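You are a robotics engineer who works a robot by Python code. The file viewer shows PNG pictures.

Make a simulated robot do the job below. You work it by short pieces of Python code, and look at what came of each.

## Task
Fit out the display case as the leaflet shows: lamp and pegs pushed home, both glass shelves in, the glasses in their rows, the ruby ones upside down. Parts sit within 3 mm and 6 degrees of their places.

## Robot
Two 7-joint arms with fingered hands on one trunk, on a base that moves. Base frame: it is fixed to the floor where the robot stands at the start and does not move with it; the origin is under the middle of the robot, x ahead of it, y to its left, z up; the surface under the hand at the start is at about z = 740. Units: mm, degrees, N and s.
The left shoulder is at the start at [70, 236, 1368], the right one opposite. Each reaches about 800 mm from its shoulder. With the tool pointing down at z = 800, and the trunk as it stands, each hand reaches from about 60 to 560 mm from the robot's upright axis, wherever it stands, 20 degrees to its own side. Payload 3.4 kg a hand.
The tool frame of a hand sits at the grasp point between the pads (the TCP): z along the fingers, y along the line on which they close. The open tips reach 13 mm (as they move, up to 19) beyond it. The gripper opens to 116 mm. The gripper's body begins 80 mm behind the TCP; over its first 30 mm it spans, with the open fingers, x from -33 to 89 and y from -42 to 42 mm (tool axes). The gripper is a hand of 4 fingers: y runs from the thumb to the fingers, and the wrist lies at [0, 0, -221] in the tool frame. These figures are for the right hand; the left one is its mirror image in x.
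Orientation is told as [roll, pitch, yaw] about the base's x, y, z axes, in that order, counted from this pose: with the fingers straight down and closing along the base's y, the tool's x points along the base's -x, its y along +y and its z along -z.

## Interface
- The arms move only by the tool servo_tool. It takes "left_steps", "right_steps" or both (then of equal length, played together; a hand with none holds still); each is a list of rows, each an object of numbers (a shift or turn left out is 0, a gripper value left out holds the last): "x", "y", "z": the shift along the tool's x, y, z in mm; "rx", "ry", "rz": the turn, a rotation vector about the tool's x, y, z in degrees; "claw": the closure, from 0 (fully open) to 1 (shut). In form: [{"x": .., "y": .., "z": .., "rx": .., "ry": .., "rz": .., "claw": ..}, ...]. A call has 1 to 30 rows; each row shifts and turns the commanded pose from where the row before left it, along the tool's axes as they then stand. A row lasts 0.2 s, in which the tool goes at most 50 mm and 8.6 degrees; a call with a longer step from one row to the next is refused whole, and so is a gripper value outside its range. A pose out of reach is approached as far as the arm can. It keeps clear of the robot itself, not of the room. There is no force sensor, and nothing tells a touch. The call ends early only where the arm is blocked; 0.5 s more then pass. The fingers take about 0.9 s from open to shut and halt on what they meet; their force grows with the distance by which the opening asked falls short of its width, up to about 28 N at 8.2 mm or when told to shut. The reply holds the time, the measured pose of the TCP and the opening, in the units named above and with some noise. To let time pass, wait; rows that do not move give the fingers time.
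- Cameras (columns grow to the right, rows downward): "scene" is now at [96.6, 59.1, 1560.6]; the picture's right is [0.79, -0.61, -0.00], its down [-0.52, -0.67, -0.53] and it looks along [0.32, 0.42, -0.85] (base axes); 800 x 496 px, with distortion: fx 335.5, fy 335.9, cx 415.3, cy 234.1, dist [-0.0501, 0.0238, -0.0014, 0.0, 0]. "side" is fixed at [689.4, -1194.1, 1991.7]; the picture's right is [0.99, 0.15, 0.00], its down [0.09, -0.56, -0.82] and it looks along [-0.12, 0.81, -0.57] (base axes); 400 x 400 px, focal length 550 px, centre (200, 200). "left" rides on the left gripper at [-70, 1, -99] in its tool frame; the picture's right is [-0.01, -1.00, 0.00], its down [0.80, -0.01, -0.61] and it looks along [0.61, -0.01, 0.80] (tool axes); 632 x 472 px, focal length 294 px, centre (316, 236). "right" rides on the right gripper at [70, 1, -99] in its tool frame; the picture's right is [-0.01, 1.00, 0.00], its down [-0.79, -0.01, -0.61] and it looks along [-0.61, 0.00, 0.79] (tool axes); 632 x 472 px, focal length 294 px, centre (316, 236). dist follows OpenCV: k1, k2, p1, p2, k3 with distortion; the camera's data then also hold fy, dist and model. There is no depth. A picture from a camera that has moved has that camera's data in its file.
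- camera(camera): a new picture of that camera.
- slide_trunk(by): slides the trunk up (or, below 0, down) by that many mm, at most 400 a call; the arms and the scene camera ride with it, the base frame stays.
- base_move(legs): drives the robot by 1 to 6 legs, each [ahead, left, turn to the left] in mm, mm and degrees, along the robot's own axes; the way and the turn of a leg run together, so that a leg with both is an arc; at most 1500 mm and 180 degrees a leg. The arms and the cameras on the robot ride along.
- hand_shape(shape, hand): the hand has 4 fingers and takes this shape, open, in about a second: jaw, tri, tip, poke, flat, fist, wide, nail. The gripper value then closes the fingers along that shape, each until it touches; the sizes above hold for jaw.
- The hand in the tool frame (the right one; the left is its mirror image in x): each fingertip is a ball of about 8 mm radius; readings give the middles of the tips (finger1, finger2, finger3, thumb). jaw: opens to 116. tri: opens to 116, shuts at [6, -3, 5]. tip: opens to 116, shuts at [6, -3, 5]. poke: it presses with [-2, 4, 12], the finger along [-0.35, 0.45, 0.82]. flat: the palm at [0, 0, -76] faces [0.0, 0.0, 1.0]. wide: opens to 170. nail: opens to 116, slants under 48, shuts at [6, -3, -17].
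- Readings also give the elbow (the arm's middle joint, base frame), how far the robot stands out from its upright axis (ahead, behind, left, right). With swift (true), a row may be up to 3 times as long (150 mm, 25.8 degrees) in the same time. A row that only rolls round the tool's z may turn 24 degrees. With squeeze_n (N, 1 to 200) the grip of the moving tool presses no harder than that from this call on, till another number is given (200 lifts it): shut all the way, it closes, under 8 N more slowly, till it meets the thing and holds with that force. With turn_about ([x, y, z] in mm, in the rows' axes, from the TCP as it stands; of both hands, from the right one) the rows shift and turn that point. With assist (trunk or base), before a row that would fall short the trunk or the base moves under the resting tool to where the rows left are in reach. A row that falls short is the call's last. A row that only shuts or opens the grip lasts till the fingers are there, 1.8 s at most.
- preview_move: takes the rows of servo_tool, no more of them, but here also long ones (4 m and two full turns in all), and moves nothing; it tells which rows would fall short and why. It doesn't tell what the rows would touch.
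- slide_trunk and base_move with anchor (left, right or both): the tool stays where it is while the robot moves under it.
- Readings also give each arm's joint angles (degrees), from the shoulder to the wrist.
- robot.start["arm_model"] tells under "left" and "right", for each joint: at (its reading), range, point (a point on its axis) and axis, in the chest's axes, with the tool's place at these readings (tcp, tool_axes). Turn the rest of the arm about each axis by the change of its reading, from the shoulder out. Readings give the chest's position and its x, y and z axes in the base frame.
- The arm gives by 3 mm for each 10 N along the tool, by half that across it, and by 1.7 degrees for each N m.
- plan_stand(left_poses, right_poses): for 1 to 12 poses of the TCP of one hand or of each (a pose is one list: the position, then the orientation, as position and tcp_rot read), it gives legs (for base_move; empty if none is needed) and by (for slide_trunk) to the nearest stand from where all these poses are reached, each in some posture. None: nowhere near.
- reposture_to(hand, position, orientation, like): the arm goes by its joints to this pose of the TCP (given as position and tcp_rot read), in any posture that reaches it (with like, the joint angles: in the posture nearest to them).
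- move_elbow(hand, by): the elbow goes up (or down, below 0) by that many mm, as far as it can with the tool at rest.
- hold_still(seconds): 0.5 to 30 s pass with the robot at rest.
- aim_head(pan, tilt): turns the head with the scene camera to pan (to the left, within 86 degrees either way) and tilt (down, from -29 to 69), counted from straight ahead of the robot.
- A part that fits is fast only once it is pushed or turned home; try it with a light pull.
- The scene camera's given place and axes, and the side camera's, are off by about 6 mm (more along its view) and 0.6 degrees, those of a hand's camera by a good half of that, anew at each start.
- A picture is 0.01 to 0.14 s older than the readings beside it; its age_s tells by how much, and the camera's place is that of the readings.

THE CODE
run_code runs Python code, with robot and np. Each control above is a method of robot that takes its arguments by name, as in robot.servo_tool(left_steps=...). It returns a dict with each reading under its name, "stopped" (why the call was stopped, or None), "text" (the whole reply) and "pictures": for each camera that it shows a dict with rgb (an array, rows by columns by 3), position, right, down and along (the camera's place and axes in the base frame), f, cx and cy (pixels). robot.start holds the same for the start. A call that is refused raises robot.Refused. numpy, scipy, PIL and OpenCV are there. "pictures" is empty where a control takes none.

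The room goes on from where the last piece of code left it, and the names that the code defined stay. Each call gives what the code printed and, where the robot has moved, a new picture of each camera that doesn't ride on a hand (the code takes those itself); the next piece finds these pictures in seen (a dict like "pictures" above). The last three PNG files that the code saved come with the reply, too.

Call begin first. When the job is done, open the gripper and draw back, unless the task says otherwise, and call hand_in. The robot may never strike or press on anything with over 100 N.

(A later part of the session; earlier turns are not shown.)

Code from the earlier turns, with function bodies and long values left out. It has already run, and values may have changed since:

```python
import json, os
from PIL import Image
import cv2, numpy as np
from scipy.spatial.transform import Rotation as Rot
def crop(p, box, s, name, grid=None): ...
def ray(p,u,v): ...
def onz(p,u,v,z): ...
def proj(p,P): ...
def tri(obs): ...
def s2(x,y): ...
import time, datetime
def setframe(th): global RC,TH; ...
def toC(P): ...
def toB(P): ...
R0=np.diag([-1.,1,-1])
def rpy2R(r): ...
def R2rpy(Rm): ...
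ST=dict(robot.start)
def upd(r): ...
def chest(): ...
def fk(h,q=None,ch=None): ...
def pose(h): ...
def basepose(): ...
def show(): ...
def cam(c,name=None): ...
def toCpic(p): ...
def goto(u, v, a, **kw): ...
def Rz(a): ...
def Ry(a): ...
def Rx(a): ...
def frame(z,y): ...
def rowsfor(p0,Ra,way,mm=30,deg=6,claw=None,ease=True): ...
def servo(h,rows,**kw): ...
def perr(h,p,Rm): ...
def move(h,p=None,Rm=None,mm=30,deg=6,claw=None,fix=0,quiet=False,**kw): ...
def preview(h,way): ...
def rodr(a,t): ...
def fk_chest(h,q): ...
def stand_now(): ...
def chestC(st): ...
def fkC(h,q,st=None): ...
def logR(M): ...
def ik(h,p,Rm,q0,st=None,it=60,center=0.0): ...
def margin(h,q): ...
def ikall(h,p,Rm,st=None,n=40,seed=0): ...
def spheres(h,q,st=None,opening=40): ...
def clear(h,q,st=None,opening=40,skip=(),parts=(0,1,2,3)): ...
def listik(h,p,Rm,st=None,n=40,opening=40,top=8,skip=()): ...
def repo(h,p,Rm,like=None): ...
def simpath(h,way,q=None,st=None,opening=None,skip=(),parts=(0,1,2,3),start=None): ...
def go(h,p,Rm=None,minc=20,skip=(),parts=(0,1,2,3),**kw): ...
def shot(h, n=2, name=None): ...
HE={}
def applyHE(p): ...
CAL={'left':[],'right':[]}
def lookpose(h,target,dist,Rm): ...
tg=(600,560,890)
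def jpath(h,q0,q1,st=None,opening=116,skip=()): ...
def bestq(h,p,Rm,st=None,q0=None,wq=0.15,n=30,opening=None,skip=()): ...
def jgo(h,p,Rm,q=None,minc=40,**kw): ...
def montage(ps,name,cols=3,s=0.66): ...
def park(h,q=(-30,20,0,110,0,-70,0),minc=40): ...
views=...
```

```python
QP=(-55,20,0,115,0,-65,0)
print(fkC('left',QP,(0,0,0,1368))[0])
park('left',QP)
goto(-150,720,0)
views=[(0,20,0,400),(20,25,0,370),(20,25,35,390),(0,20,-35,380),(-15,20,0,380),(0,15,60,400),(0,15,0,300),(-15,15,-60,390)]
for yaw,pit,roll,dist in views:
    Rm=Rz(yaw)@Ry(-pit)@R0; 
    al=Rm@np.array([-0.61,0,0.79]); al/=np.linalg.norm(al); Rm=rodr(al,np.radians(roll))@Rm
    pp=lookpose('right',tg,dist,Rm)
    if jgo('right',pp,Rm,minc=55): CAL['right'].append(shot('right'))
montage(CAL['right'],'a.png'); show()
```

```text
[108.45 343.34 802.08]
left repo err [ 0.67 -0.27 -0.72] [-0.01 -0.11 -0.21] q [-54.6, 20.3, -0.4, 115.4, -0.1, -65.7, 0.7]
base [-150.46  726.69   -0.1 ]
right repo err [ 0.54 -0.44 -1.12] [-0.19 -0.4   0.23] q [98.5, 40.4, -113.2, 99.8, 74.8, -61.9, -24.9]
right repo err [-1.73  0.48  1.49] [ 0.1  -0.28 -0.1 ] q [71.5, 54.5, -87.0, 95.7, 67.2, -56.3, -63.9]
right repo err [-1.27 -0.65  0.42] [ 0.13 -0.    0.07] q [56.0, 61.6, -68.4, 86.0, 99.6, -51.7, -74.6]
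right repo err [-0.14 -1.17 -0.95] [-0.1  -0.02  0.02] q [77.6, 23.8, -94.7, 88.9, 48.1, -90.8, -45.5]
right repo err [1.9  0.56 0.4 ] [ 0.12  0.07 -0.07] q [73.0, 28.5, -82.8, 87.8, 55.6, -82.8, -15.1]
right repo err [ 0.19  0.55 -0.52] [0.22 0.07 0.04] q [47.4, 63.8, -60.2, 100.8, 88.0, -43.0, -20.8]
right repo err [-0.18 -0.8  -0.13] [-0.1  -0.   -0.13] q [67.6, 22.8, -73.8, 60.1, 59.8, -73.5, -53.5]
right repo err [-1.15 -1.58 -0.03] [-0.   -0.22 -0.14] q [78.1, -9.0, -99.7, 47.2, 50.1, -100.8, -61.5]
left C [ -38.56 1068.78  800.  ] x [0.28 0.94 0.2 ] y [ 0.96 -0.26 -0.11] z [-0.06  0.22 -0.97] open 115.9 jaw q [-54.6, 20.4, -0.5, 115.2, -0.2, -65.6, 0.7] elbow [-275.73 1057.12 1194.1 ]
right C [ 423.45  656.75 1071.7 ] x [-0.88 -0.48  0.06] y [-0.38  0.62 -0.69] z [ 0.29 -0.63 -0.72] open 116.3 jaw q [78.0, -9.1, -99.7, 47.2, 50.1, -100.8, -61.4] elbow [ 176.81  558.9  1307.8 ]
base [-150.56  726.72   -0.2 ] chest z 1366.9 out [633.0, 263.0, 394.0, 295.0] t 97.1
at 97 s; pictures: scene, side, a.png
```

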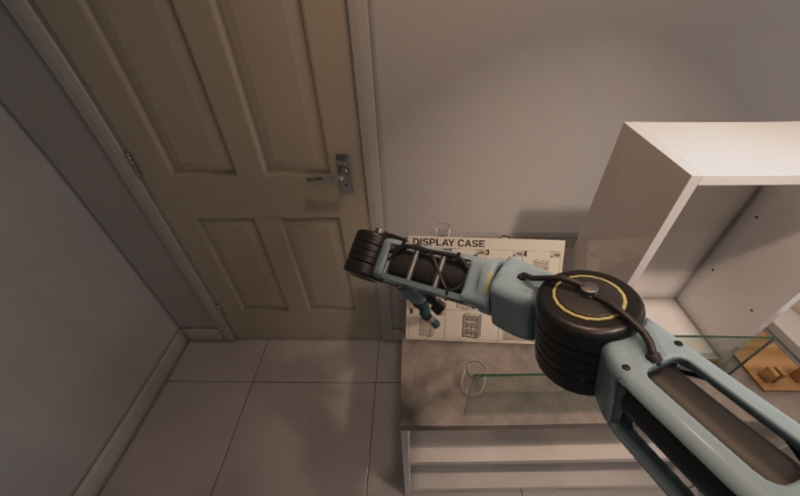

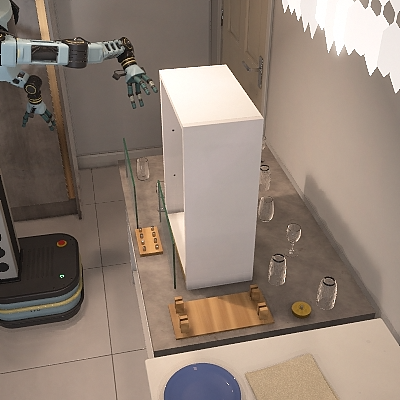

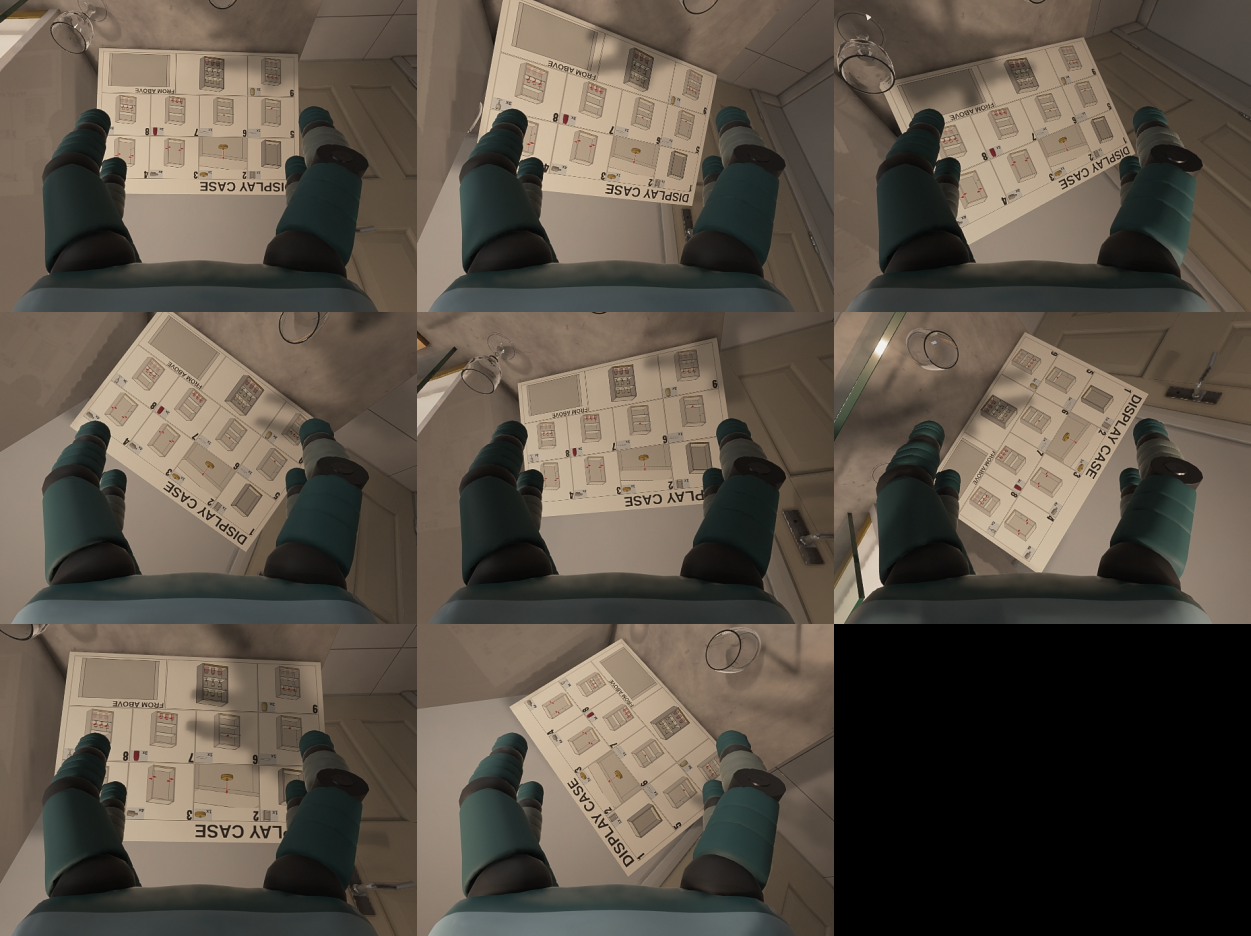

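```python
from scipy.optimize import least_squares
import pickle
def nominal(h):
    ts=[];Rs=[]
    for p in CAL[h]:
        ts.append(p['R'].T@(p['position']-p['tcp'])); Rs.append(p['R'].T@np.column_stack([p['right'],p['down'],p['along']]))
    return np.mean(ts,0),Rot.from_matrix(np.array(Rs)).mean().as_matrix(),294.0
NOM={h:nominal(h) for h in CAL}; print(NOM)
def warp(p,O,ex,ey,w,h,s):
    xs,ys=np.meshgrid(np.arange(int(w*s))/s,np.arange(int(h*s))/s)
    Pw=O+xs[...,None]*ex+ys[...,None]*ey
    uv=proj(p,Pw.reshape(-1,3)).reshape(xs.shape+(2,)).astype(np.float32)
    return cv2.remap(p['rgb'],uv[...,0],uv[...,1],cv2.INTER_CUBIC)
l0=CAL['left'][1]; l1=CAL['left'][0]; r0=CAL['right'][0]
TL=tri([(l0,(503-417)/.66,42/.66),(l1,93/.66,54/.66),(CAL['left'][5],(948-834)/.66,(340-312)/.66)]); TR=tri([(l0,(776-417)/.66,57/.66),(l1,347/.66,68/.66),(CAL['left'][5],(1205-834)/.66,(399-312)/.66)])
BL=tri([(l1,135/.66,170/.66),(r0,296/.66,52/.66),(CAL['right'][6],321/.66,(662-624)/.66)])
print(TL,TR,BL)
O=TL[0]; ex=TR[0]-O; W=np.linalg.norm(ex); ex/=W; ey=BL[0]-O; ey-=ex*(ey@ex); Hh=np.linalg.norm(ey); ey/=Hh; print(W,Hh,ex,ey)
ALL=CAL['left']+CAL['right']
ws=[warp(p,O-10*ex-10*ey,ex,ey,W+20,Hh+20,1.5) for p in ALL]
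montage(ws,'a.png',4,0.5)
```

```text
{'left': (array([-69.08,   1.85, -98.66]), array([[-0.01,  0.79,  0.61],
       [-1.  , -0.01, -0.01],
       [ 0.  , -0.61,  0.79]]), 294.0), 'right': (array([ 68.29,   0.85, -98.81]), array([[-0.01, -0.79, -0.61],
       [ 1.  , -0.01, -0.01],
       [ 0.  , -0.61,  0.79]]), 294.0)}
(array([ 680.01,  749.17, 1006.17]), [array([-0.1,  0.6]), array([-0.4,  0.4]), array([ 0.6, -0.8])]) (array([665.71, 326.09, 998.19]), [array([-0.9, -1.3]), array([0.8, 0.4]), array([-0.2,  0.9])]) (array([529.63, 750.57, 748.62]), [array([ 4.9, -1.6]), array([4.2, 0.9]), array([ 3.6, -3.2])])
423.3956208902344 298.1265880004606 [-0.03 -1.   -0.02] [-0.5   0.03 -0.86]
at 97 s; pictures: a.png
```

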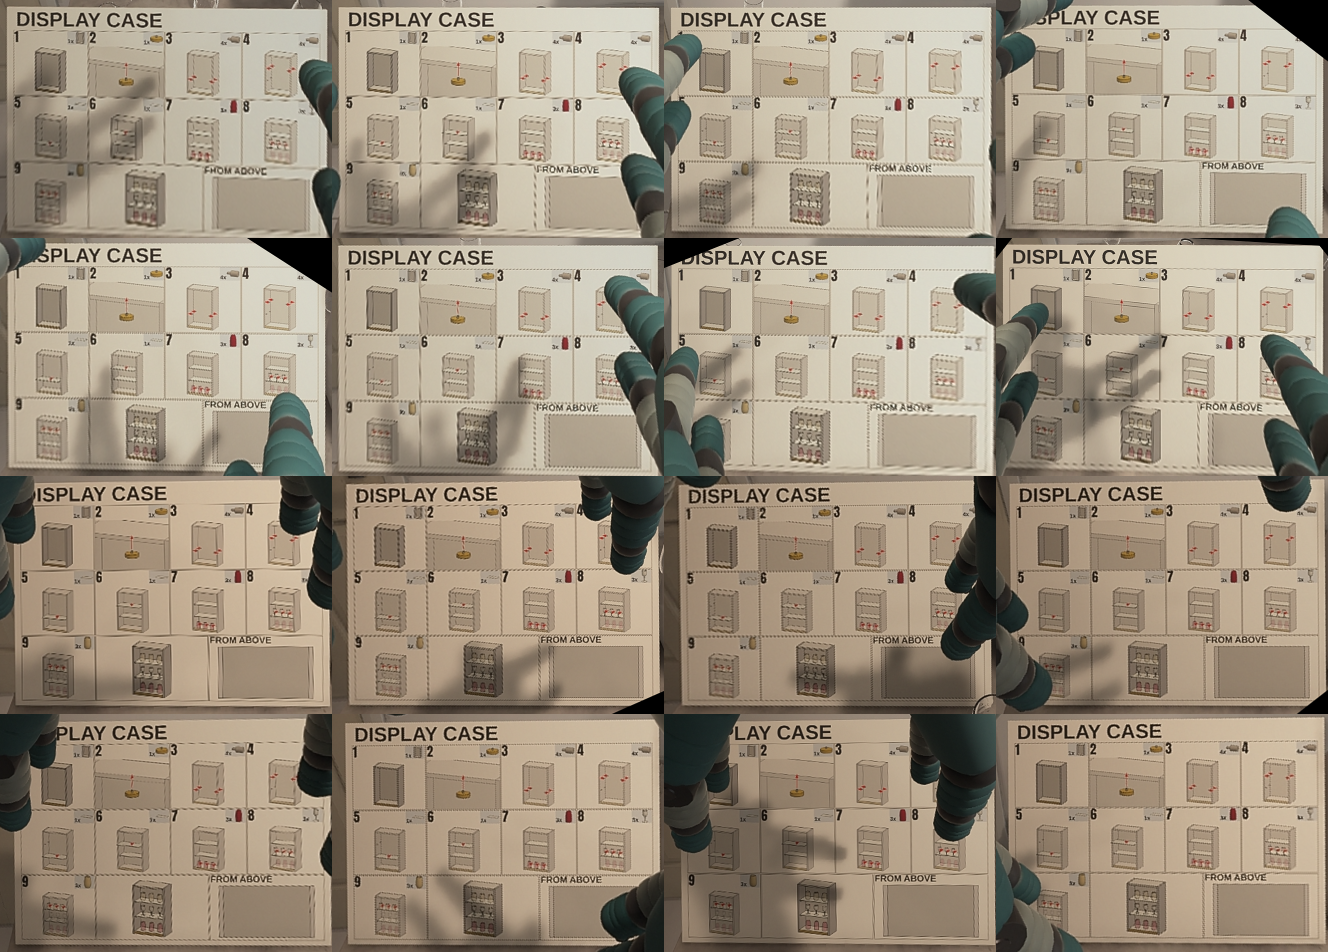

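```python
def hp(im):
    g=np.log(cv2.cvtColor(im,cv2.COLOR_RGB2GRAY).astype(np.float32)+10); return cv2.GaussianBlur(g,(0,0),1.2)-cv2.GaussianBlur(g,(0,0),8)
def subpix(res):
    _,mx,_,(x,y)=cv2.minMaxLoc(res)
    if x in(0,res.shape[1]-1) or y in(0,res.shape[0]-1): return None
    dx=(res[y,x-1]-res[y,x+1])/(2*(res[y,x-1]-2*res[y,x]+res[y,x+1])); dy=(res[y-1,x]-res[y+1,x])/(2*(res[y-1,x]-2*res[y,x]+res[y+1,x]))
    return x+dx,y+dy,mx
for h in NOM: HE[h]=NOM[h]
def calib(O,ex,ey,srch=16,freef=False):
    s=1.5; O2=O-10*ex-10*ey
    for p in ALL: applyHE(p)
    ws=[hp(warp(p,O2,ex,ey,W+20,Hh+20,s)) for p in ALL]; ref=ws[13]
    pts=cv2.goodFeaturesToTrack(cv2.GaussianBlur(ref,(0,0),3),90,0.02,22).reshape(-1,2).astype(int); r=14
    pts=[q for q in pts if r+srch+2<q[0]<ref.shape[1]-r-srch-2 and r+srch+2<q[1]<ref.shape[0]-r-srch-2]
    obs=[]
    for j,(x,y) in enumerate(pts):
        T=ref[y-r:y+r+1,x-r:x+r+1]
        for i,w in enumerate(ws):
            m=subpix(cv2.matchTemplate(w[y-r-srch:y+r+srch+1,x-r-srch:x+r+srch+1],T,cv2.TM_CCOEFF_NORMED))
            if m and m[2]>0.85:
                X=O2+ex*(x+m[0]-srch)/s+ey*(y+m[1]-srch)/s; obs.append((i,j,*proj(ALL[i],X)))
    obs=np.array(obs); I=obs[:,0].astype(int); Jn=obs[:,1].astype(int); pts=np.array(pts)/s
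    B=np.column_stack([ex,ey,np.cross(ex,ey)]); TC=np.array([p['tcp'] for p in ALL]); RR=np.array([p['R'] for p in ALL]); hs=np.array([p['h']=='right' for p in ALL]).astype(int)
    def un(x):
        he={h:(NOM[h][0]+x[7*k:7*k+3],NOM[h][1]@Rot.from_rotvec(x[7*k+3:7*k+6]/300).as_matrix(),294+(x[7*k+6] if freef else 0)) for k,h in enumerate(('left','right'))}
        B2=B@Rot.from_rotvec([x[14]/300,x[15]/300,0]).as_matrix(); O3=O2+B[:,2]*x[16]
        xy=pts+x[17:].reshape(-1,2); return he,B2,O3,O3+xy@B2[:,:2].T
    def res(x):
        he,B2,O3,X=un(x); t=np.array([he['left'][0],he['right'][0]])[hs]; Rc=np.array([he['left'][1],he['right'][1]])[hs]; f=np.array([he['left'][2],he['right'][2]])[hs]
        C=TC+np.einsum('nij,nj->ni',RR,t); M=RR@Rc
        q=np.einsum('nji,nj->ni',M[I],X[Jn]-C[I]); uv=q[:,:2]/q[:,2:]*f[I,None]+[315.5,235.5]
        return np.r_[(uv-obs[:,2:]).ravel(),x*0.01]
    so=least_squares(res,np.zeros(17+2*len(pts)),loss='soft_l1',f_scale=0.3)
    he,B2,O3,X=un(so.x); rr=res(so.x)[:2*len(obs)].reshape(-1,2)
    print(len(obs),'med',np.median(np.abs(rr)),'x',so.x[:17]); print([np.round(np.median(rr[I==i],0),2).tolist() for i in range(len(ALL))])
    return he,O3+10*B2[:,0]+10*B2[:,1],B2[:,0],B2[:,1]
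for p in ALL: p['cx'],p['cy']=315.5,235.5
he,O,ex,ey=calib(O,ex,ey); HE.update(he)
he,O,ex,ey=calib(O,ex,ey,5); HE.update(he)
he2,*_=calib(O,ex,ey,5,True)
print(HE,O,ex,ey)
```

```text
950 med 0.3085785313907934 x [-2.3   1.38  1.38 -0.65  5.38 -4.53 -0.    0.59  2.37 -5.5   3.22 -0.17 -4.01  0.    0.14  7.02  3.72]
[[0.26, 0.16], [0.56, 0.01], [0.69, 0.39], [-0.02, 0.41], [-0.16, -0.56], [-0.45, -0.34], [-0.22, 0.04], [-0.06, -0.16], [0.18, -0.98], [0.28, -0.47], [0.29, -0.06], [-0.35, -1.3], [0.79, 0.4], [-0.26, 0.13], [-0.13, 0.53], [-0.23, 0.42]]
1090 med 0.3065067801732084 x [-2.39  1.2   1.07 -0.55  5.27 -4.69  0.    0.79  2.37 -5.93  3.22 -0.13 -4.19  0.    0.48  0.05 -0.08]
[[0.23, 0.17], [0.51, 0.01], [0.69, 0.38], [-0.06, 0.49], [-0.16, -0.55], [-0.44, -0.33], [-0.22, 0.04], [-0.09, -0.13], [0.17, -1.0], [0.26, -0.43], [0.28, -0.06], [-0.37, -1.31], [0.82, 0.31], [-0.25, 0.14], [-0.1, 0.55], [-0.24, 0.37]]
1092 med 0.30921278658808404 x [-2.79  1.18  0.09 -0.8   5.35 -5.12 -2.34  1.2   2.46 -7.55  3.33 -0.12 -4.52 -1.63 -0.02 -0.31 -0.38]
[[0.21, 0.19], [0.5, 0.03], [0.72, 0.42], [-0.08, 0.44], [-0.16, -0.58], [-0.47, -0.34], [-0.23, 0.07], [-0.02, -0.14], [0.19, -0.95], [0.31, -0.3], [0.27, -0.04], [-0.37, -1.28], [0.81, 0.32], [-0.27, 0.14], [-0.07, 0.46], [-0.25, 0.36]]
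{'left': (array([-71.47,   3.05, -97.59]), array([[-0.03,  0.79,  0.61],
       [-1.  , -0.02, -0.02],
       [-0.  , -0.61,  0.79]]), 294), 'right': (array([  69.08,    3.22, -104.74]), array([[ 0.  , -0.8 , -0.6 ],
       [ 1.  ,  0.01, -0.01],
       [ 0.01, -0.6 ,  0.8 ]]), 294)} [ 682.96  749.11 1004.45] [-0.05 -1.   -0.01] [-0.5   0.03 -0.86]
at 97 s; pictures: none, as the robot has not moved
```

```python
t0=time.time(); rec=[]; ims=[]
for i in range(12):
    upd(robot.hold_still(seconds=3)); p=cam('right'); ims.append(p)
    g=hp(p['rgb']); 
    if i==0: T=g[60:160,230:400]
    m=subpix(cv2.matchTemplate(g[55:165,225:405],T,cv2.TM_CCOEFF_NORMED))
    a,b=pose('right')
    print(ST['right_position'],ST['right_tcp_rot'],np.array(m[:2])-5, b.T@(p['position']-a), b.T@p['along']*100)
print(time.time()-t0)
```

```text
[161.4, 764.5, 1071.7] [-43.5, 3.4, 49.4] [-0. -0.] [ 67.58  -1.55 -98.64] [-60.81  -0.34  79.39]
[161.4, 764.5, 1071.7] [-43.5, 3.4, 49.4] [ 0. -0.] [ 67.58  -1.55 -98.64] [-60.81  -0.34  79.39]
[161.4, 764.5, 1071.7] [-43.5, 3.4, 49.4] [0. 0.] [ 67.58  -1.55 -98.64] [-60.81  -0.34  79.39]
[161.4, 764.5, 1071.7] [-43.5, 3.4, 49.4] [-0.01 -0.02] [ 67.58  -1.55 -98.64] [-60.81  -0.34  79.39]
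[161.4, 764.6, 1071.7] [-43.5, 3.4, 49.4] [-0.   -0.01] [ 67.66  -1.6  -98.59] [-60.81  -0.34  79.39]
[161.4, 764.6, 1071.7] [-43.5, 3.4, 49.4] [-0.   -0.02] [ 67.66  -1.6  -98.59] [-60.81  -0.34  79.39]
[161.4, 764.6, 1071.7] [-43.5, 3.4, 49.4] [-0.01 -0.02] [ 67.66  -1.6  -98.59] [-60.81  -0.34  79.39]
[161.4, 764.5, 1071.7] [-43.5, 3.4, 49.4] [ 0. -0.] [ 67.58  -1.55 -98.64] [-60.81  -0.34  79.39]
[161.4, 764.6, 1071.7] [-43.5, 3.4, 49.4] [-0.02 -0.02] [ 67.66  -1.6  -98.59] [-60.81  -0.34  79.39]
[161.4, 764.5, 1071.7] [-43.5, 3.4, 49.4] [ 0.   -0.01] [ 67.58  -1.55 -98.64] [-60.81  -0.34  79.39]
[161.4, 764.5, 1071.7] [-43.5, 3.4, 49.4] [ 0. -0.] [ 67.58  -1.55 -98.64] [-60.81  -0.34  79.39]
[161.4, 764.5, 1071.7] [-43.5, 3.4, 49.4] [-0.   -0.01] [ 67.58  -1.55 -98.64] [-60.81  -0.34  79.39]
42.59997081756592
at 133 s; pictures: scene, side
```

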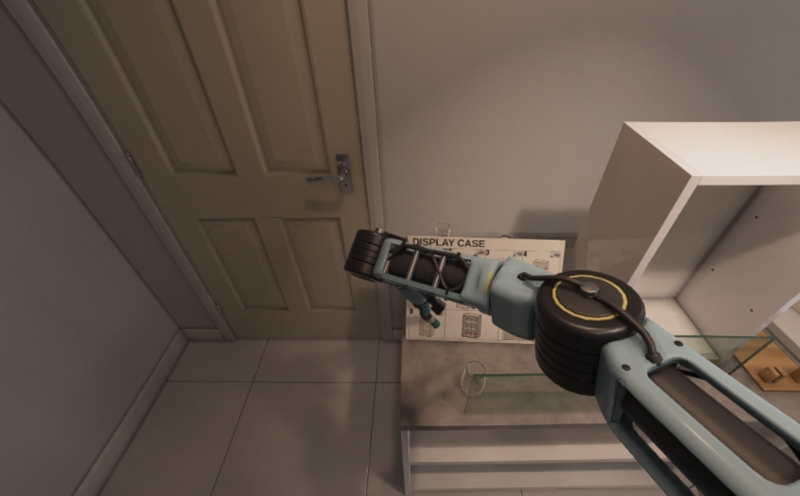

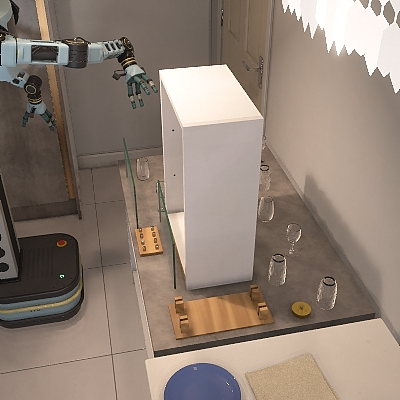

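```python
import glob
fs=sorted(glob.glob('pics/*')); print(len(fs),fs[:6],fs[-6:])
print(ALL[0].keys())
print(open('now.json').read()[:600])
```

```text
132 ['pics/000_left.json', 'pics/000_left.png', 'pics/000_right.json', 'pics/000_right.png', 'pics/000_scene.json', 'pics/000_scene.png'] ['pics/142_right.json', 'pics/142_right.png', 'pics/143_scene.json', 'pics/143_scene.png', 'pics/143_side.json', 'pics/143_side.png']
dict_keys(['position', 'right', 'down', 'along', 'f', 'cx', 'cy', 'age_s', 'rgb', 'tcp', 'R', 'h'])
{"scene": "pics/143_scene", "side": "pics/143_side"}
at 133 s; pictures: none, as the robot has not moved
```

```python
print(open('pics/142_right.json').read())
files={}
for f in sorted(glob.glob('pics/*_left.png')+glob.glob('pics/*_right.png')):
    files[np.array(Image.open(f).convert('RGB')).tobytes()]=f
for p in ALL:
    j=json.load(open(files[p['rgb'].tobytes()][:-3]+'json'))
    M=toC(np.array([j['right'],j['down'],j['along']])).T; U,_,Vt=np.linalg.svd(M)
    p['raw']=(toC(j['position']),U@Vt)
    print(p['h'],p['R'].T@(p['raw'][0]-p['tcp']),np.degrees(logR(NOM[p['h']][1].T@p['R'].T@p['raw'][1])))
    p['tcp_read'],p['R_read']=p['tcp'],p['R']
for p in ALL:
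    t,Rc,_=NOM[p['h']]; p['R']=p['raw'][1]@Rc.T; p['tcp']=p['raw'][0]-p['R']@t
he,O,ex,ey=calib(O,ex,ey,8); HE.update(he)
he,O,ex,ey=calib(O,ex,ey,5); HE.update(he)
he2,*_=calib(O,ex,ey,5,True)
print(HE,O,ex,ey)
```

```text
{"position": [69.6, 760.0, 1148.2], "right": [-0.5729, 0.4487, -0.6859], "down": [0.2197, 0.8902, 0.399], "along": [0.7897, 0.0779, -0.6086], "f": 294.0, "cx": 316.0, "cy": 236.0, "age_s": 0.041}
left [-68.54   1.62 -99.17] [-0.02  0.04  0.11]
left [ -68.31    1.4  -100.18] [0.17 0.02 0.05]
left [-67.53   1.34 -98.57] [-0.05  0.12  0.04]
left [-68.76   0.91 -99.32] [ 0.02  0.11 -0.06]
left [-69.54   1.42 -97.09] [-0.06 -0.05  0.  ]
left [-69.75   2.08 -98.21] [ 0.06 -0.09 -0.08]
left [-70.75   1.98 -99.12] [-0.09 -0.03 -0.01]
left [-69.45   4.01 -97.65] [-0.04 -0.11 -0.05]
right [ 69.4    0.69 -99.8 ] [0.01 0.05 0.04]
right [  68.71    0.93 -100.06] [ 0.03  0.06 -0.04]
right [ 68.02   2.24 -97.81] [-0.07 -0.01  0.01]
right [ 69.38  -0.3  -97.07] [ 0.06 -0.06 -0.03]
right [ 67.79   2.09 -98.76] [ 0.03 -0.02 -0.04]
right [ 68.41   2.3  -98.09] [-0.   -0.01  0.07]
right [  66.99    0.5  -100.34] [ 0.01 -0.19 -0.05]
right [ 67.59  -1.65 -98.54] [-0.07  0.18  0.05]
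1066 med 0.28630320132221243 x [-1.09 -6.1  -1.84  0.98 -2.86  8.7  -0.    6.    5.98 -4.8  -0.72 -4.42 10.41 -0.    0.56  3.95  0.71]
[[0.2, -0.07], [0.14, -0.26], [-0.27, -1.24], [-1.33, 0.04], [-0.54, 0.1], [0.29, 0.46], [-0.09, 0.52], [0.91, 0.03], [-0.01, -0.53], [-0.08, 0.29], [-0.12, -0.14], [0.34, 0.7], [-0.2, 0.21], [-0.91, -0.09], [0.74, -0.0], [0.03, -0.19]]
1027 med 0.2788932270224507 x [-1.25 -6.39 -2.91  1.31 -2.99  8.44  0.    6.3   6.09 -5.75 -0.63 -4.5  10.28  0.    0.25  0.13 -0.02]
[[0.18, -0.16], [0.11, -0.29], [-0.2, -0.91], [-1.41, 0.01], [-0.61, 0.09], [0.31, 0.43], [-0.15, 0.46], [0.82, -0.02], [0.03, -0.54], [-0.09, 0.27], [-0.11, -0.12], [0.32, 0.72], [-0.19, 0.2], [-0.84, -0.08], [0.7, 0.01], [0.03, -0.22]]
1031 med 0.26549835472735595 x [-2.13 -6.28 -5.68  1.35 -2.77  7.77 -2.83  4.82  6.03 -4.   -1.2  -4.39  9.61 -6.62  0.14 -0.14 -0.48]
[[0.2, -0.07], [0.08, -0.27], [-0.08, -0.85], [-1.31, -0.02], [-0.6, 0.06], [0.27, 0.43], [-0.07, 0.49], [0.95, -0.03], [0.02, -0.46], [-0.13, 0.24], [-0.05, -0.14], [0.29, 0.69], [-0.21, 0.24], [-0.84, -0.07], [0.8, -0.08], [0.0, -0.22]]
{'left': (array([ -70.33,   -4.54, -101.58]), array([[ 0.02,  0.8 ,  0.6 ],
       [-1.  ,  0.02,  0.  ],
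       [-0.01, -0.6 ,  0.8 ]]), 294), 'right': (array([  74.59,    6.94, -104.56]), array([[-0.05, -0.79, -0.61],
       [ 1.  , -0.04, -0.02],
       [-0.01, -0.61,  0.79]]), 294)} [ 683.47  749.08 1004.15] [-0.07 -1.   -0.  ] [-0.5   0.03 -0.87]
at 133 s; pictures: none, as the robot has not moved
```

```python
def matchall(O,ex,ey,srch=6):
    s=1.5; O2=O-10*ex-10*ey
    ws=[hp(warp(p,O2,ex,ey,W+20,Hh+20,s)) for p in ALL]; ref=np.median(np.array(ws),0) if srch<6 else ws[13]
    pts=cv2.goodFeaturesToTrack(cv2.GaussianBlur(ref,(0,0),2),110,0.02,20).reshape(-1,2).astype(int); r=14
    pts=np.array([q for q in pts if r+srch+2<q[0]<ref.shape[1]-r-srch-2 and r+srch+2<q[1]<ref.shape[0]-r-srch-2])
    obs=[]
    for j,(x,y) in enumerate(pts):
        T=ref[y-r:y+r+1,x-r:x+r+1]
        for i,w in enumerate(ws):
            m=subpix(cv2.matchTemplate(w[y-r-srch:y+r+srch+1,x-r-srch:x+r+srch+1],T,cv2.TM_CCOEFF_NORMED))
            if m and m[2]>0.87:
                X=O2+ex*(x+m[0]-srch)/s+ey*(y+m[1]-srch)/s; obs.append((i,j,*proj(ALL[i],X)))
    return np.array(obs),pts/s-10
for p in ALL: applyHE(p)
obs,pts=matchall(O,ex,ey); I=obs[:,0].astype(int); Jn=obs[:,1].astype(int)
hs=np.array([p['h']=='right' for p in ALL]).astype(int); N=len(ALL)
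Braw=np.column_stack([ex,ey,np.cross(ex,ey)])
rawC=np.array([p['raw'][0] for p in ALL]); rawM=np.array([p['raw'][1] for p in ALL])
rdC=np.array([p['tcp_read']+p['R_read']@NOM[p['h']][0] for p in ALL]); rdM=np.array([p['R_read']@NOM[p['h']][1] for p in ALL])
def fit(mode,sp=1.0,sr=0.1,cx=315.5,verbose=True):
    C0,M0=(rdC,rdM) if mode=='read' else (rawC,rawM)
    def un(x):
        E=x[:12].reshape(2,6); D=x[15:15+6*N].reshape(N,6); Er=Rot.from_rotvec(np.radians(E[:,3:])).as_matrix()
        if mode=='world': C=C0+E[hs,:3]; M=Er[hs]@M0
        else: C=C0+np.einsum('nij,nj->ni',M0,E[hs,:3]); M=M0@Er[hs]
        C=C+D[:,:3]; M=Rot.from_rotvec(np.radians(D[:,3:])).as_matrix()@M
        B2=Braw@Rot.from_rotvec([x[12]/300,x[13]/300,0]).as_matrix(); X=O+Braw[:,2]*x[14]+(pts+x[15+6*N:].reshape(-1,2))@B2[:,:2].T
        return C,M,X,E,D
    def res(x):
        C,M,X,E,D=un(x); q=np.einsum('nji,nj->ni',M[I],X[Jn]-C[I]); uv=q[:,:2]/q[:,2:]*294+[cx,cx-80]
        r=(uv-obs[:,2:]).ravel()/0.2; r=np.sign(r)*np.sqrt(2*(np.sqrt(1+r*r)-1)+1e-12)
        return np.r_[r,(E/[2.5,2.5,2.5,.3,.3,.3]).ravel(),(D/[sp,sp,sp,sr,sr,sr]).ravel(),x[15+6*N:]*0.01]
    so=least_squares(res,np.zeros(15+6*N+2*len(pts)),max_nfev=25); C,M,X,E,D=un(so.x)
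    print(mode,sp,sr,'cost',round(so.cost,1),'pixmed',np.median(np.abs(so.fun[:2*len(obs)]))*0.2,'D rms',np.sqrt((D**2).mean(0))); print(E)
    return C,M,X,E,D
F={}
for mode in('read','cam','world'):
    for sp,sr in((1,0.1),(0.2,0.02)): F[mode,sp]=fit(mode,sp,sr)
```

```text
read 1 0.1 cost 113.5 pixmed 0.03052209195174298 D rms [0.74 0.52 0.63 0.05 0.03 0.06]
[[ 2.34 -0.39  1.58  0.18  0.33 -0.19]
 [ 2.22 -2.3  -3.69 -0.05 -0.09  0.09]]
read 0.2 0.02 cost 351.9 pixmed 0.038577495844446474 D rms [0.59 0.43 0.45 0.03 0.03 0.04]
[[ 2.35 -0.31 -0.35  0.15  0.35 -0.21]
 [ 2.14 -1.92 -5.76 -0.02 -0.08  0.07]]
cam 1 0.1 cost 110.5 pixmed 0.03039940713356496 D rms [0.55 0.72 0.54 0.04 0.03 0.04]
[[ 2.08 -1.17  1.32  0.14  0.3  -0.14]
 [ 2.45 -1.42 -3.42 -0.01 -0.09  0.15]]
cam 0.2 0.02 cost 328.4 pixmed 0.038484392008114515 D rms [0.4  0.58 0.44 0.03 0.03 0.03]
[[ 2.33 -0.65 -0.66  0.15  0.27 -0.06]
 [ 2.66 -1.29 -5.67 -0.02 -0.13  0.23]]
world 1 0.1 cost 120.2 pixmed 0.031037072734780083 D rms [0.75 0.84 0.7  0.04 0.06 0.06]
[[ 2.55 -2.07 -0.59 -0.28 -0.14  0.11]
 [-2.56  2.05  0.58  0.15 -0.08 -0.05]]
world 0.2 0.02 cost 448.4 pixmed 0.044817148307045244 D rms [0.58 0.66 0.51 0.04 0.04 0.04]
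[[ 2.45 -1.88 -0.59 -0.41 -0.29  0.13]
 [-2.48  1.89  0.54  0.05 -0.22  0.  ]]
at 133 s; pictures: none, as the robot has not moved
```

```python
rawC0,rawM0=rawC.copy(),rawM.copy()
rawC=(rawC0+rdC)/2; rawM=np.array([Rot.from_matrix([a,b]).mean().as_matrix() for a,b in zip(rawM0,rdM)])
C_,M_,X_,E,D=fit('cam',0.5,0.05)
for k,h in enumerate(('left','right')):
    HE[h]=(NOM[h][0]+NOM[h][1]@E[k,:3],NOM[h][1]@Rot.from_rotvec(np.radians(E[k,3:])).as_matrix(),294.0)
print(HE)
def shot(h,name=None,wait=0.5):
    if wait: upd(robot.hold_still(seconds=wait))
    p=cam(h,name); a,b=pose(h); M=np.column_stack([p['right'],p['down'],p['along']]); U,_,Vt=np.linalg.svd(M); M=U@Vt
    t,Rc,_=NOM[h]; b2=M@Rc.T; a2=p['position']-b2@t
    p['raw']=(p['position'].copy(),M); p['tcp_read'],p['R_read']=a,b
    p['R']=Rot.from_matrix([b,b2]).mean().as_matrix(); p['tcp']=(a+b@t+p['position'])/2-p['R']@t
    p['h']=h; p['cx'],p['cy']=315.5,235.5; p['tips']=np.array(ST[h+'_fingertips']); p['t']=ST['t']
    return applyHE(p)
for i,p in enumerate(ALL):
    p['position']=C_[i]; p['right'],p['down'],p['along']=M_[i].T
def mark(p,Ps,col=(255,0,0),r=3,im=None):
    im=p['rgb'].copy() if im is None else im
    for X in np.atleast_2d(Ps):
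        u,v=proj(p,X); cv2.circle(im,(int(round(u*16)),int(round(v*16))),int(r*16),col,1,cv2.LINE_AA,4)
    return im
go('right',(300,560,1130),Ry(-15)@R0)
goto(-200,200,0)
V={}
for n,(pp,Rm) in dict(a=((250,100,1130),R0),b=((250,-170,1100),R0)).items():
    if jgo('right',pp,Rm): V[n]=shot('right')
for n in V:
    p=V[n]; crop(mark(p,p['tcp']+p['tips']@p['R'].T,r=14),(0,0,632,472),2,n+'.png',20)
```

```text
cam 0.5 0.05 cost 121.8 pixmed 0.030384930397027655 D rms [0.37 0.37 0.37 0.03 0.02 0.03]
[[ 2.27 -0.53  0.47  0.17  0.32 -0.16]
 [ 2.39 -1.8  -4.71 -0.03 -0.1   0.12]]
{'left': (array([-69.23,  -0.42, -97.97]), array([[-0.02,  0.8 ,  0.6 ],
       [-1.  , -0.01, -0.01],
       [-0.  , -0.6 ,  0.8 ]]), 294.0), 'right': (array([  72.55,    3.29, -101.45]), array([[-0.01, -0.79, -0.61],
       [ 1.  , -0.01, -0.01],
       [ 0.  , -0.61,  0.79]]), 294.0)}
right at [ 299.08  558.67 1130.  ] err [0.92 1.33 0.  ] [-0.19  0.3   0.05] open 116.3
base [-201.19  191.04   -0.3 ]
right repo err [-1.48 -0.18  0.1 ] [-0.1 -0.1 -0.1] q [88.7, 33.5, -91.4, 102.1, 88.6, -88.0, -21.7]
right repo err [-0.88  0.52 -0.9 ] [-0.1 -0.3  0. ] q [75.7, 72.5, -82.3, 102.8, 84.6, -85.1, -60.0]
at 144 s; pictures: scene, side, a.png, b.png
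```

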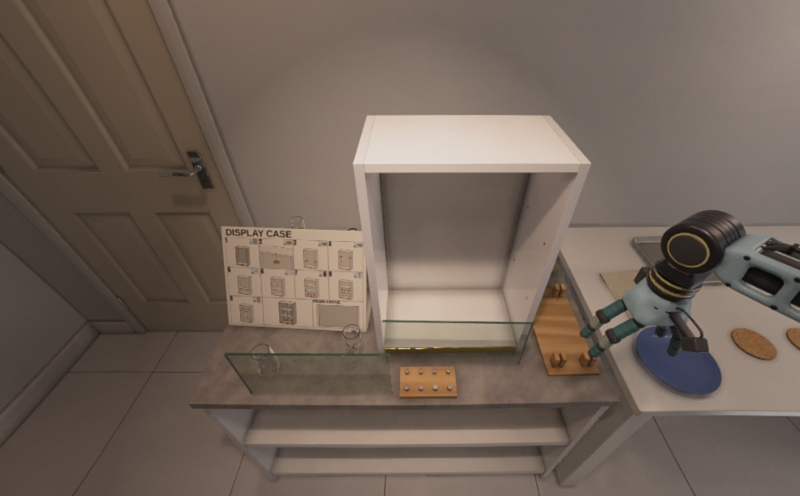

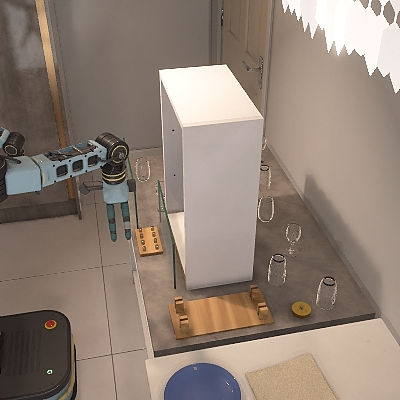

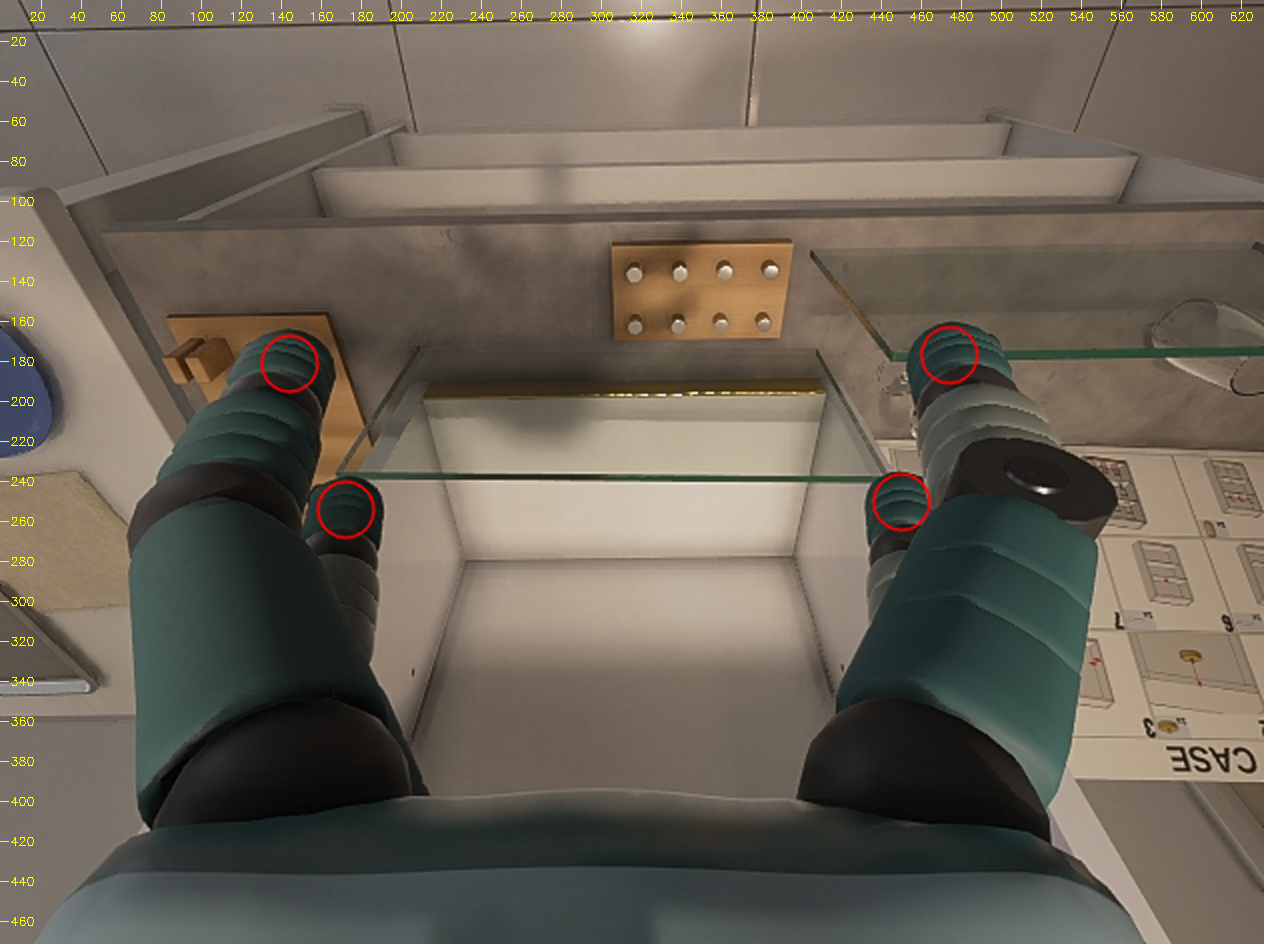

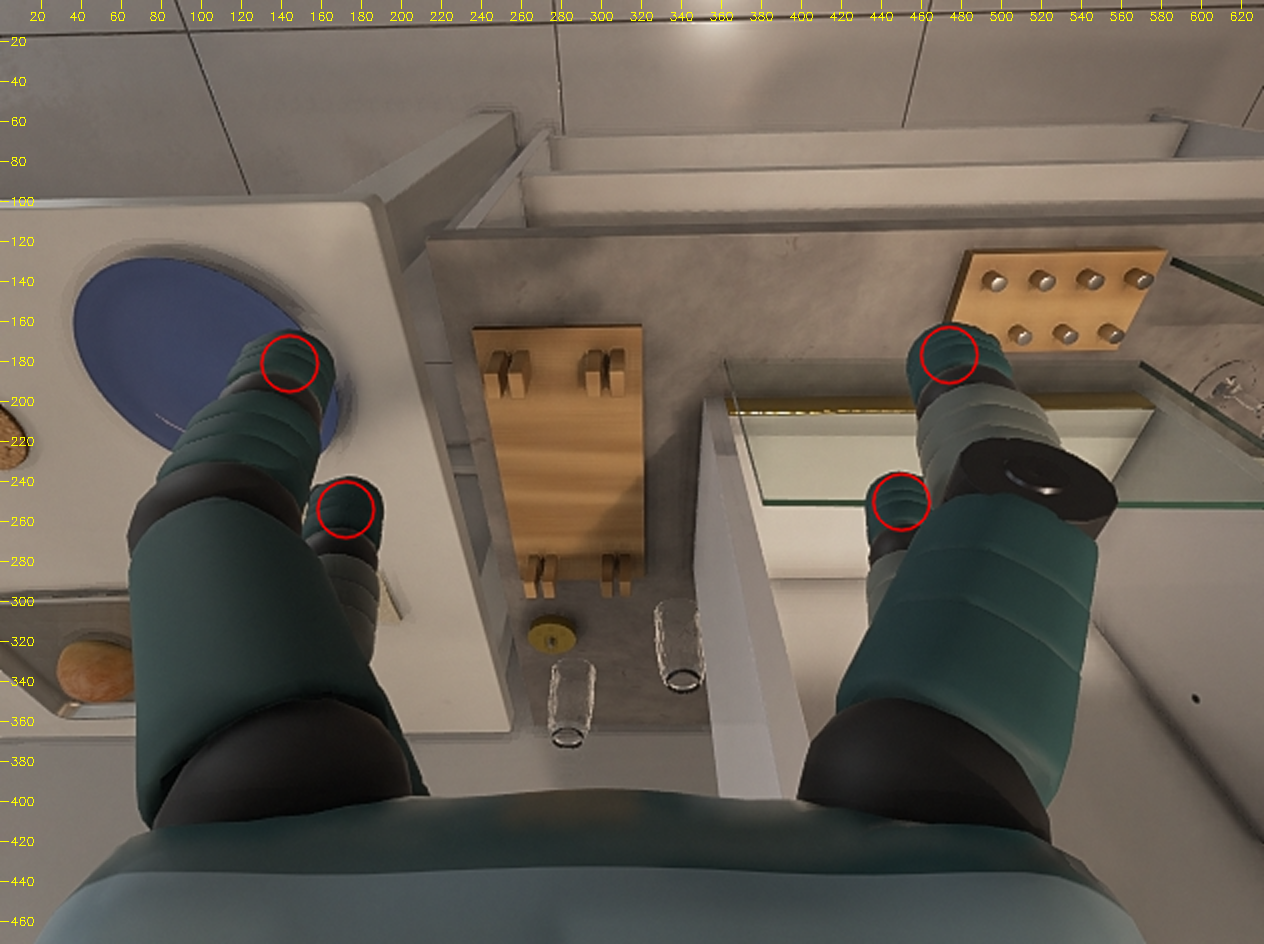

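```python
def campose(h,cpos,Rm): return np.array(cpos,float)-Rm@HE[h][0]
upd(robot.hand_shape(shape='wide',hand='right')); print(ST['right_fingertips'])
vs=dict(c=((230,-60,1090),25,55),d=((230,200,1090),-22,55),e=((250,60,1060),0,85),f=((230,60,1150),0,50))
for n,(cp,yaw,pit) in vs.items():
    Rm=Rz(yaw)@Ry(-pit)@R0; pp=campose('right',cp,Rm); q=bestq('right',pp,Rm); print(n,pp,q,None if q is None else clear('right',q,opening=170))
```

```text
[[19.6, 93.2, -13.4], [-18.6, 93.5, -12.9], [-19.0, -94.1, -12.9], [18.8, -92.6, -13.3]]
c [ 344.42  -10.27 1091.24] [ 37.63  66.58 -60.93 117.02  29.42 -32.92 -46.93] (41.9, 'case_r', 3)
d [ 344.41  150.23 1091.24] [ 68.56  12.1  -95.81  94.27  15.62 -98.59  16.31] (57.3, 'case_l', 3)
e [ 357.39   56.71 1123.44] [ 39.37  43.05 -79.17 112.41 -41.02 -68.43   7.43] (82.3, 'case_r', 3)
f [ 354.35   56.71 1140.37] [ 74.26  45.93 -90.53 118.46  25.04 -73.76  -7.24] (76.5, 'case_r', 3)
at 145 s; pictures: scene, side
```

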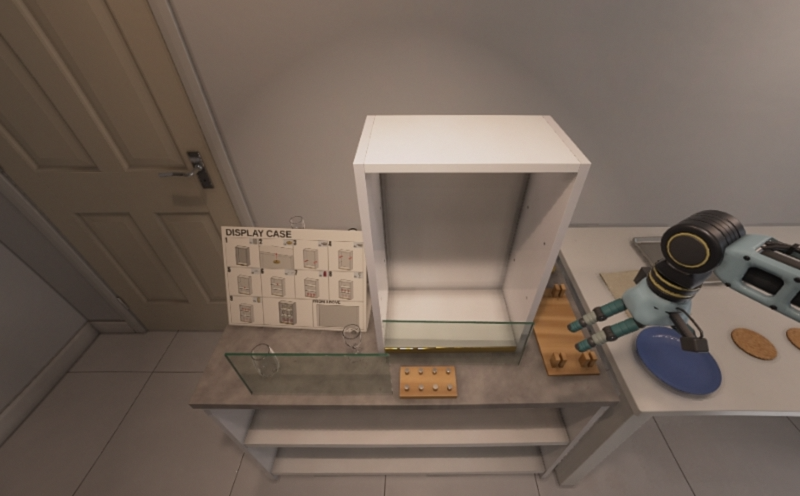

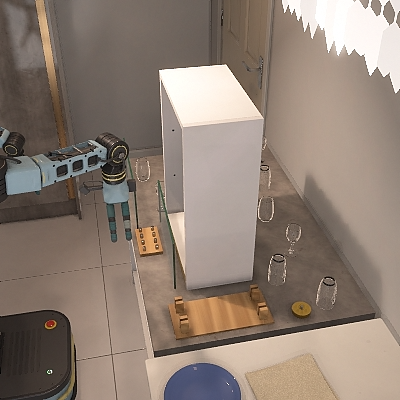

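```python
vs=dict(c=((200,-50,1090),25,55),f=((220,70,1150),0,50),d=((220,190,1090),-22,55),e=((240,90,1060),0,85))
for n,(cp,yaw,pit) in vs.items():
    Rm=Rz(yaw)@Ry(-pit)@R0; pp=campose('right',cp,Rm)
    if jgo('right',pp,Rm,minc=50): V[n]=shot('right')
for n in 'cde': crop(V[n],(0,0,632,472),2,n+'.png',20)
```

```text
right repo err [ 0.04 -0.54 -0.56] [ 0.1  -0.5   0.34] q [27.2, 68.2, -52.0, 124.3, 25.4, -36.8, -44.7]
right repo err [-0.85 -0.25  1.27] [-0.  -0.2  0.1] q [41.9, 37.6, -56.2, 120.5, 12.9, -84.2, -28.3]
right repo err [-0.14 -0.59 -0.16] [-0. -0. -0.] q [32.3, 7.1, -59.5, 99.1, -23.0, -98.0, -16.6]
right repo err [ 0.5  -0.37 -0.26] [ 0.05 -0.2   0.2 ] q [34.6, 38.0, -74.8, 113.0, -42.7, -70.1, 1.7]
at 154 s; pictures: scene, side, c.png, d.png, e.png
```

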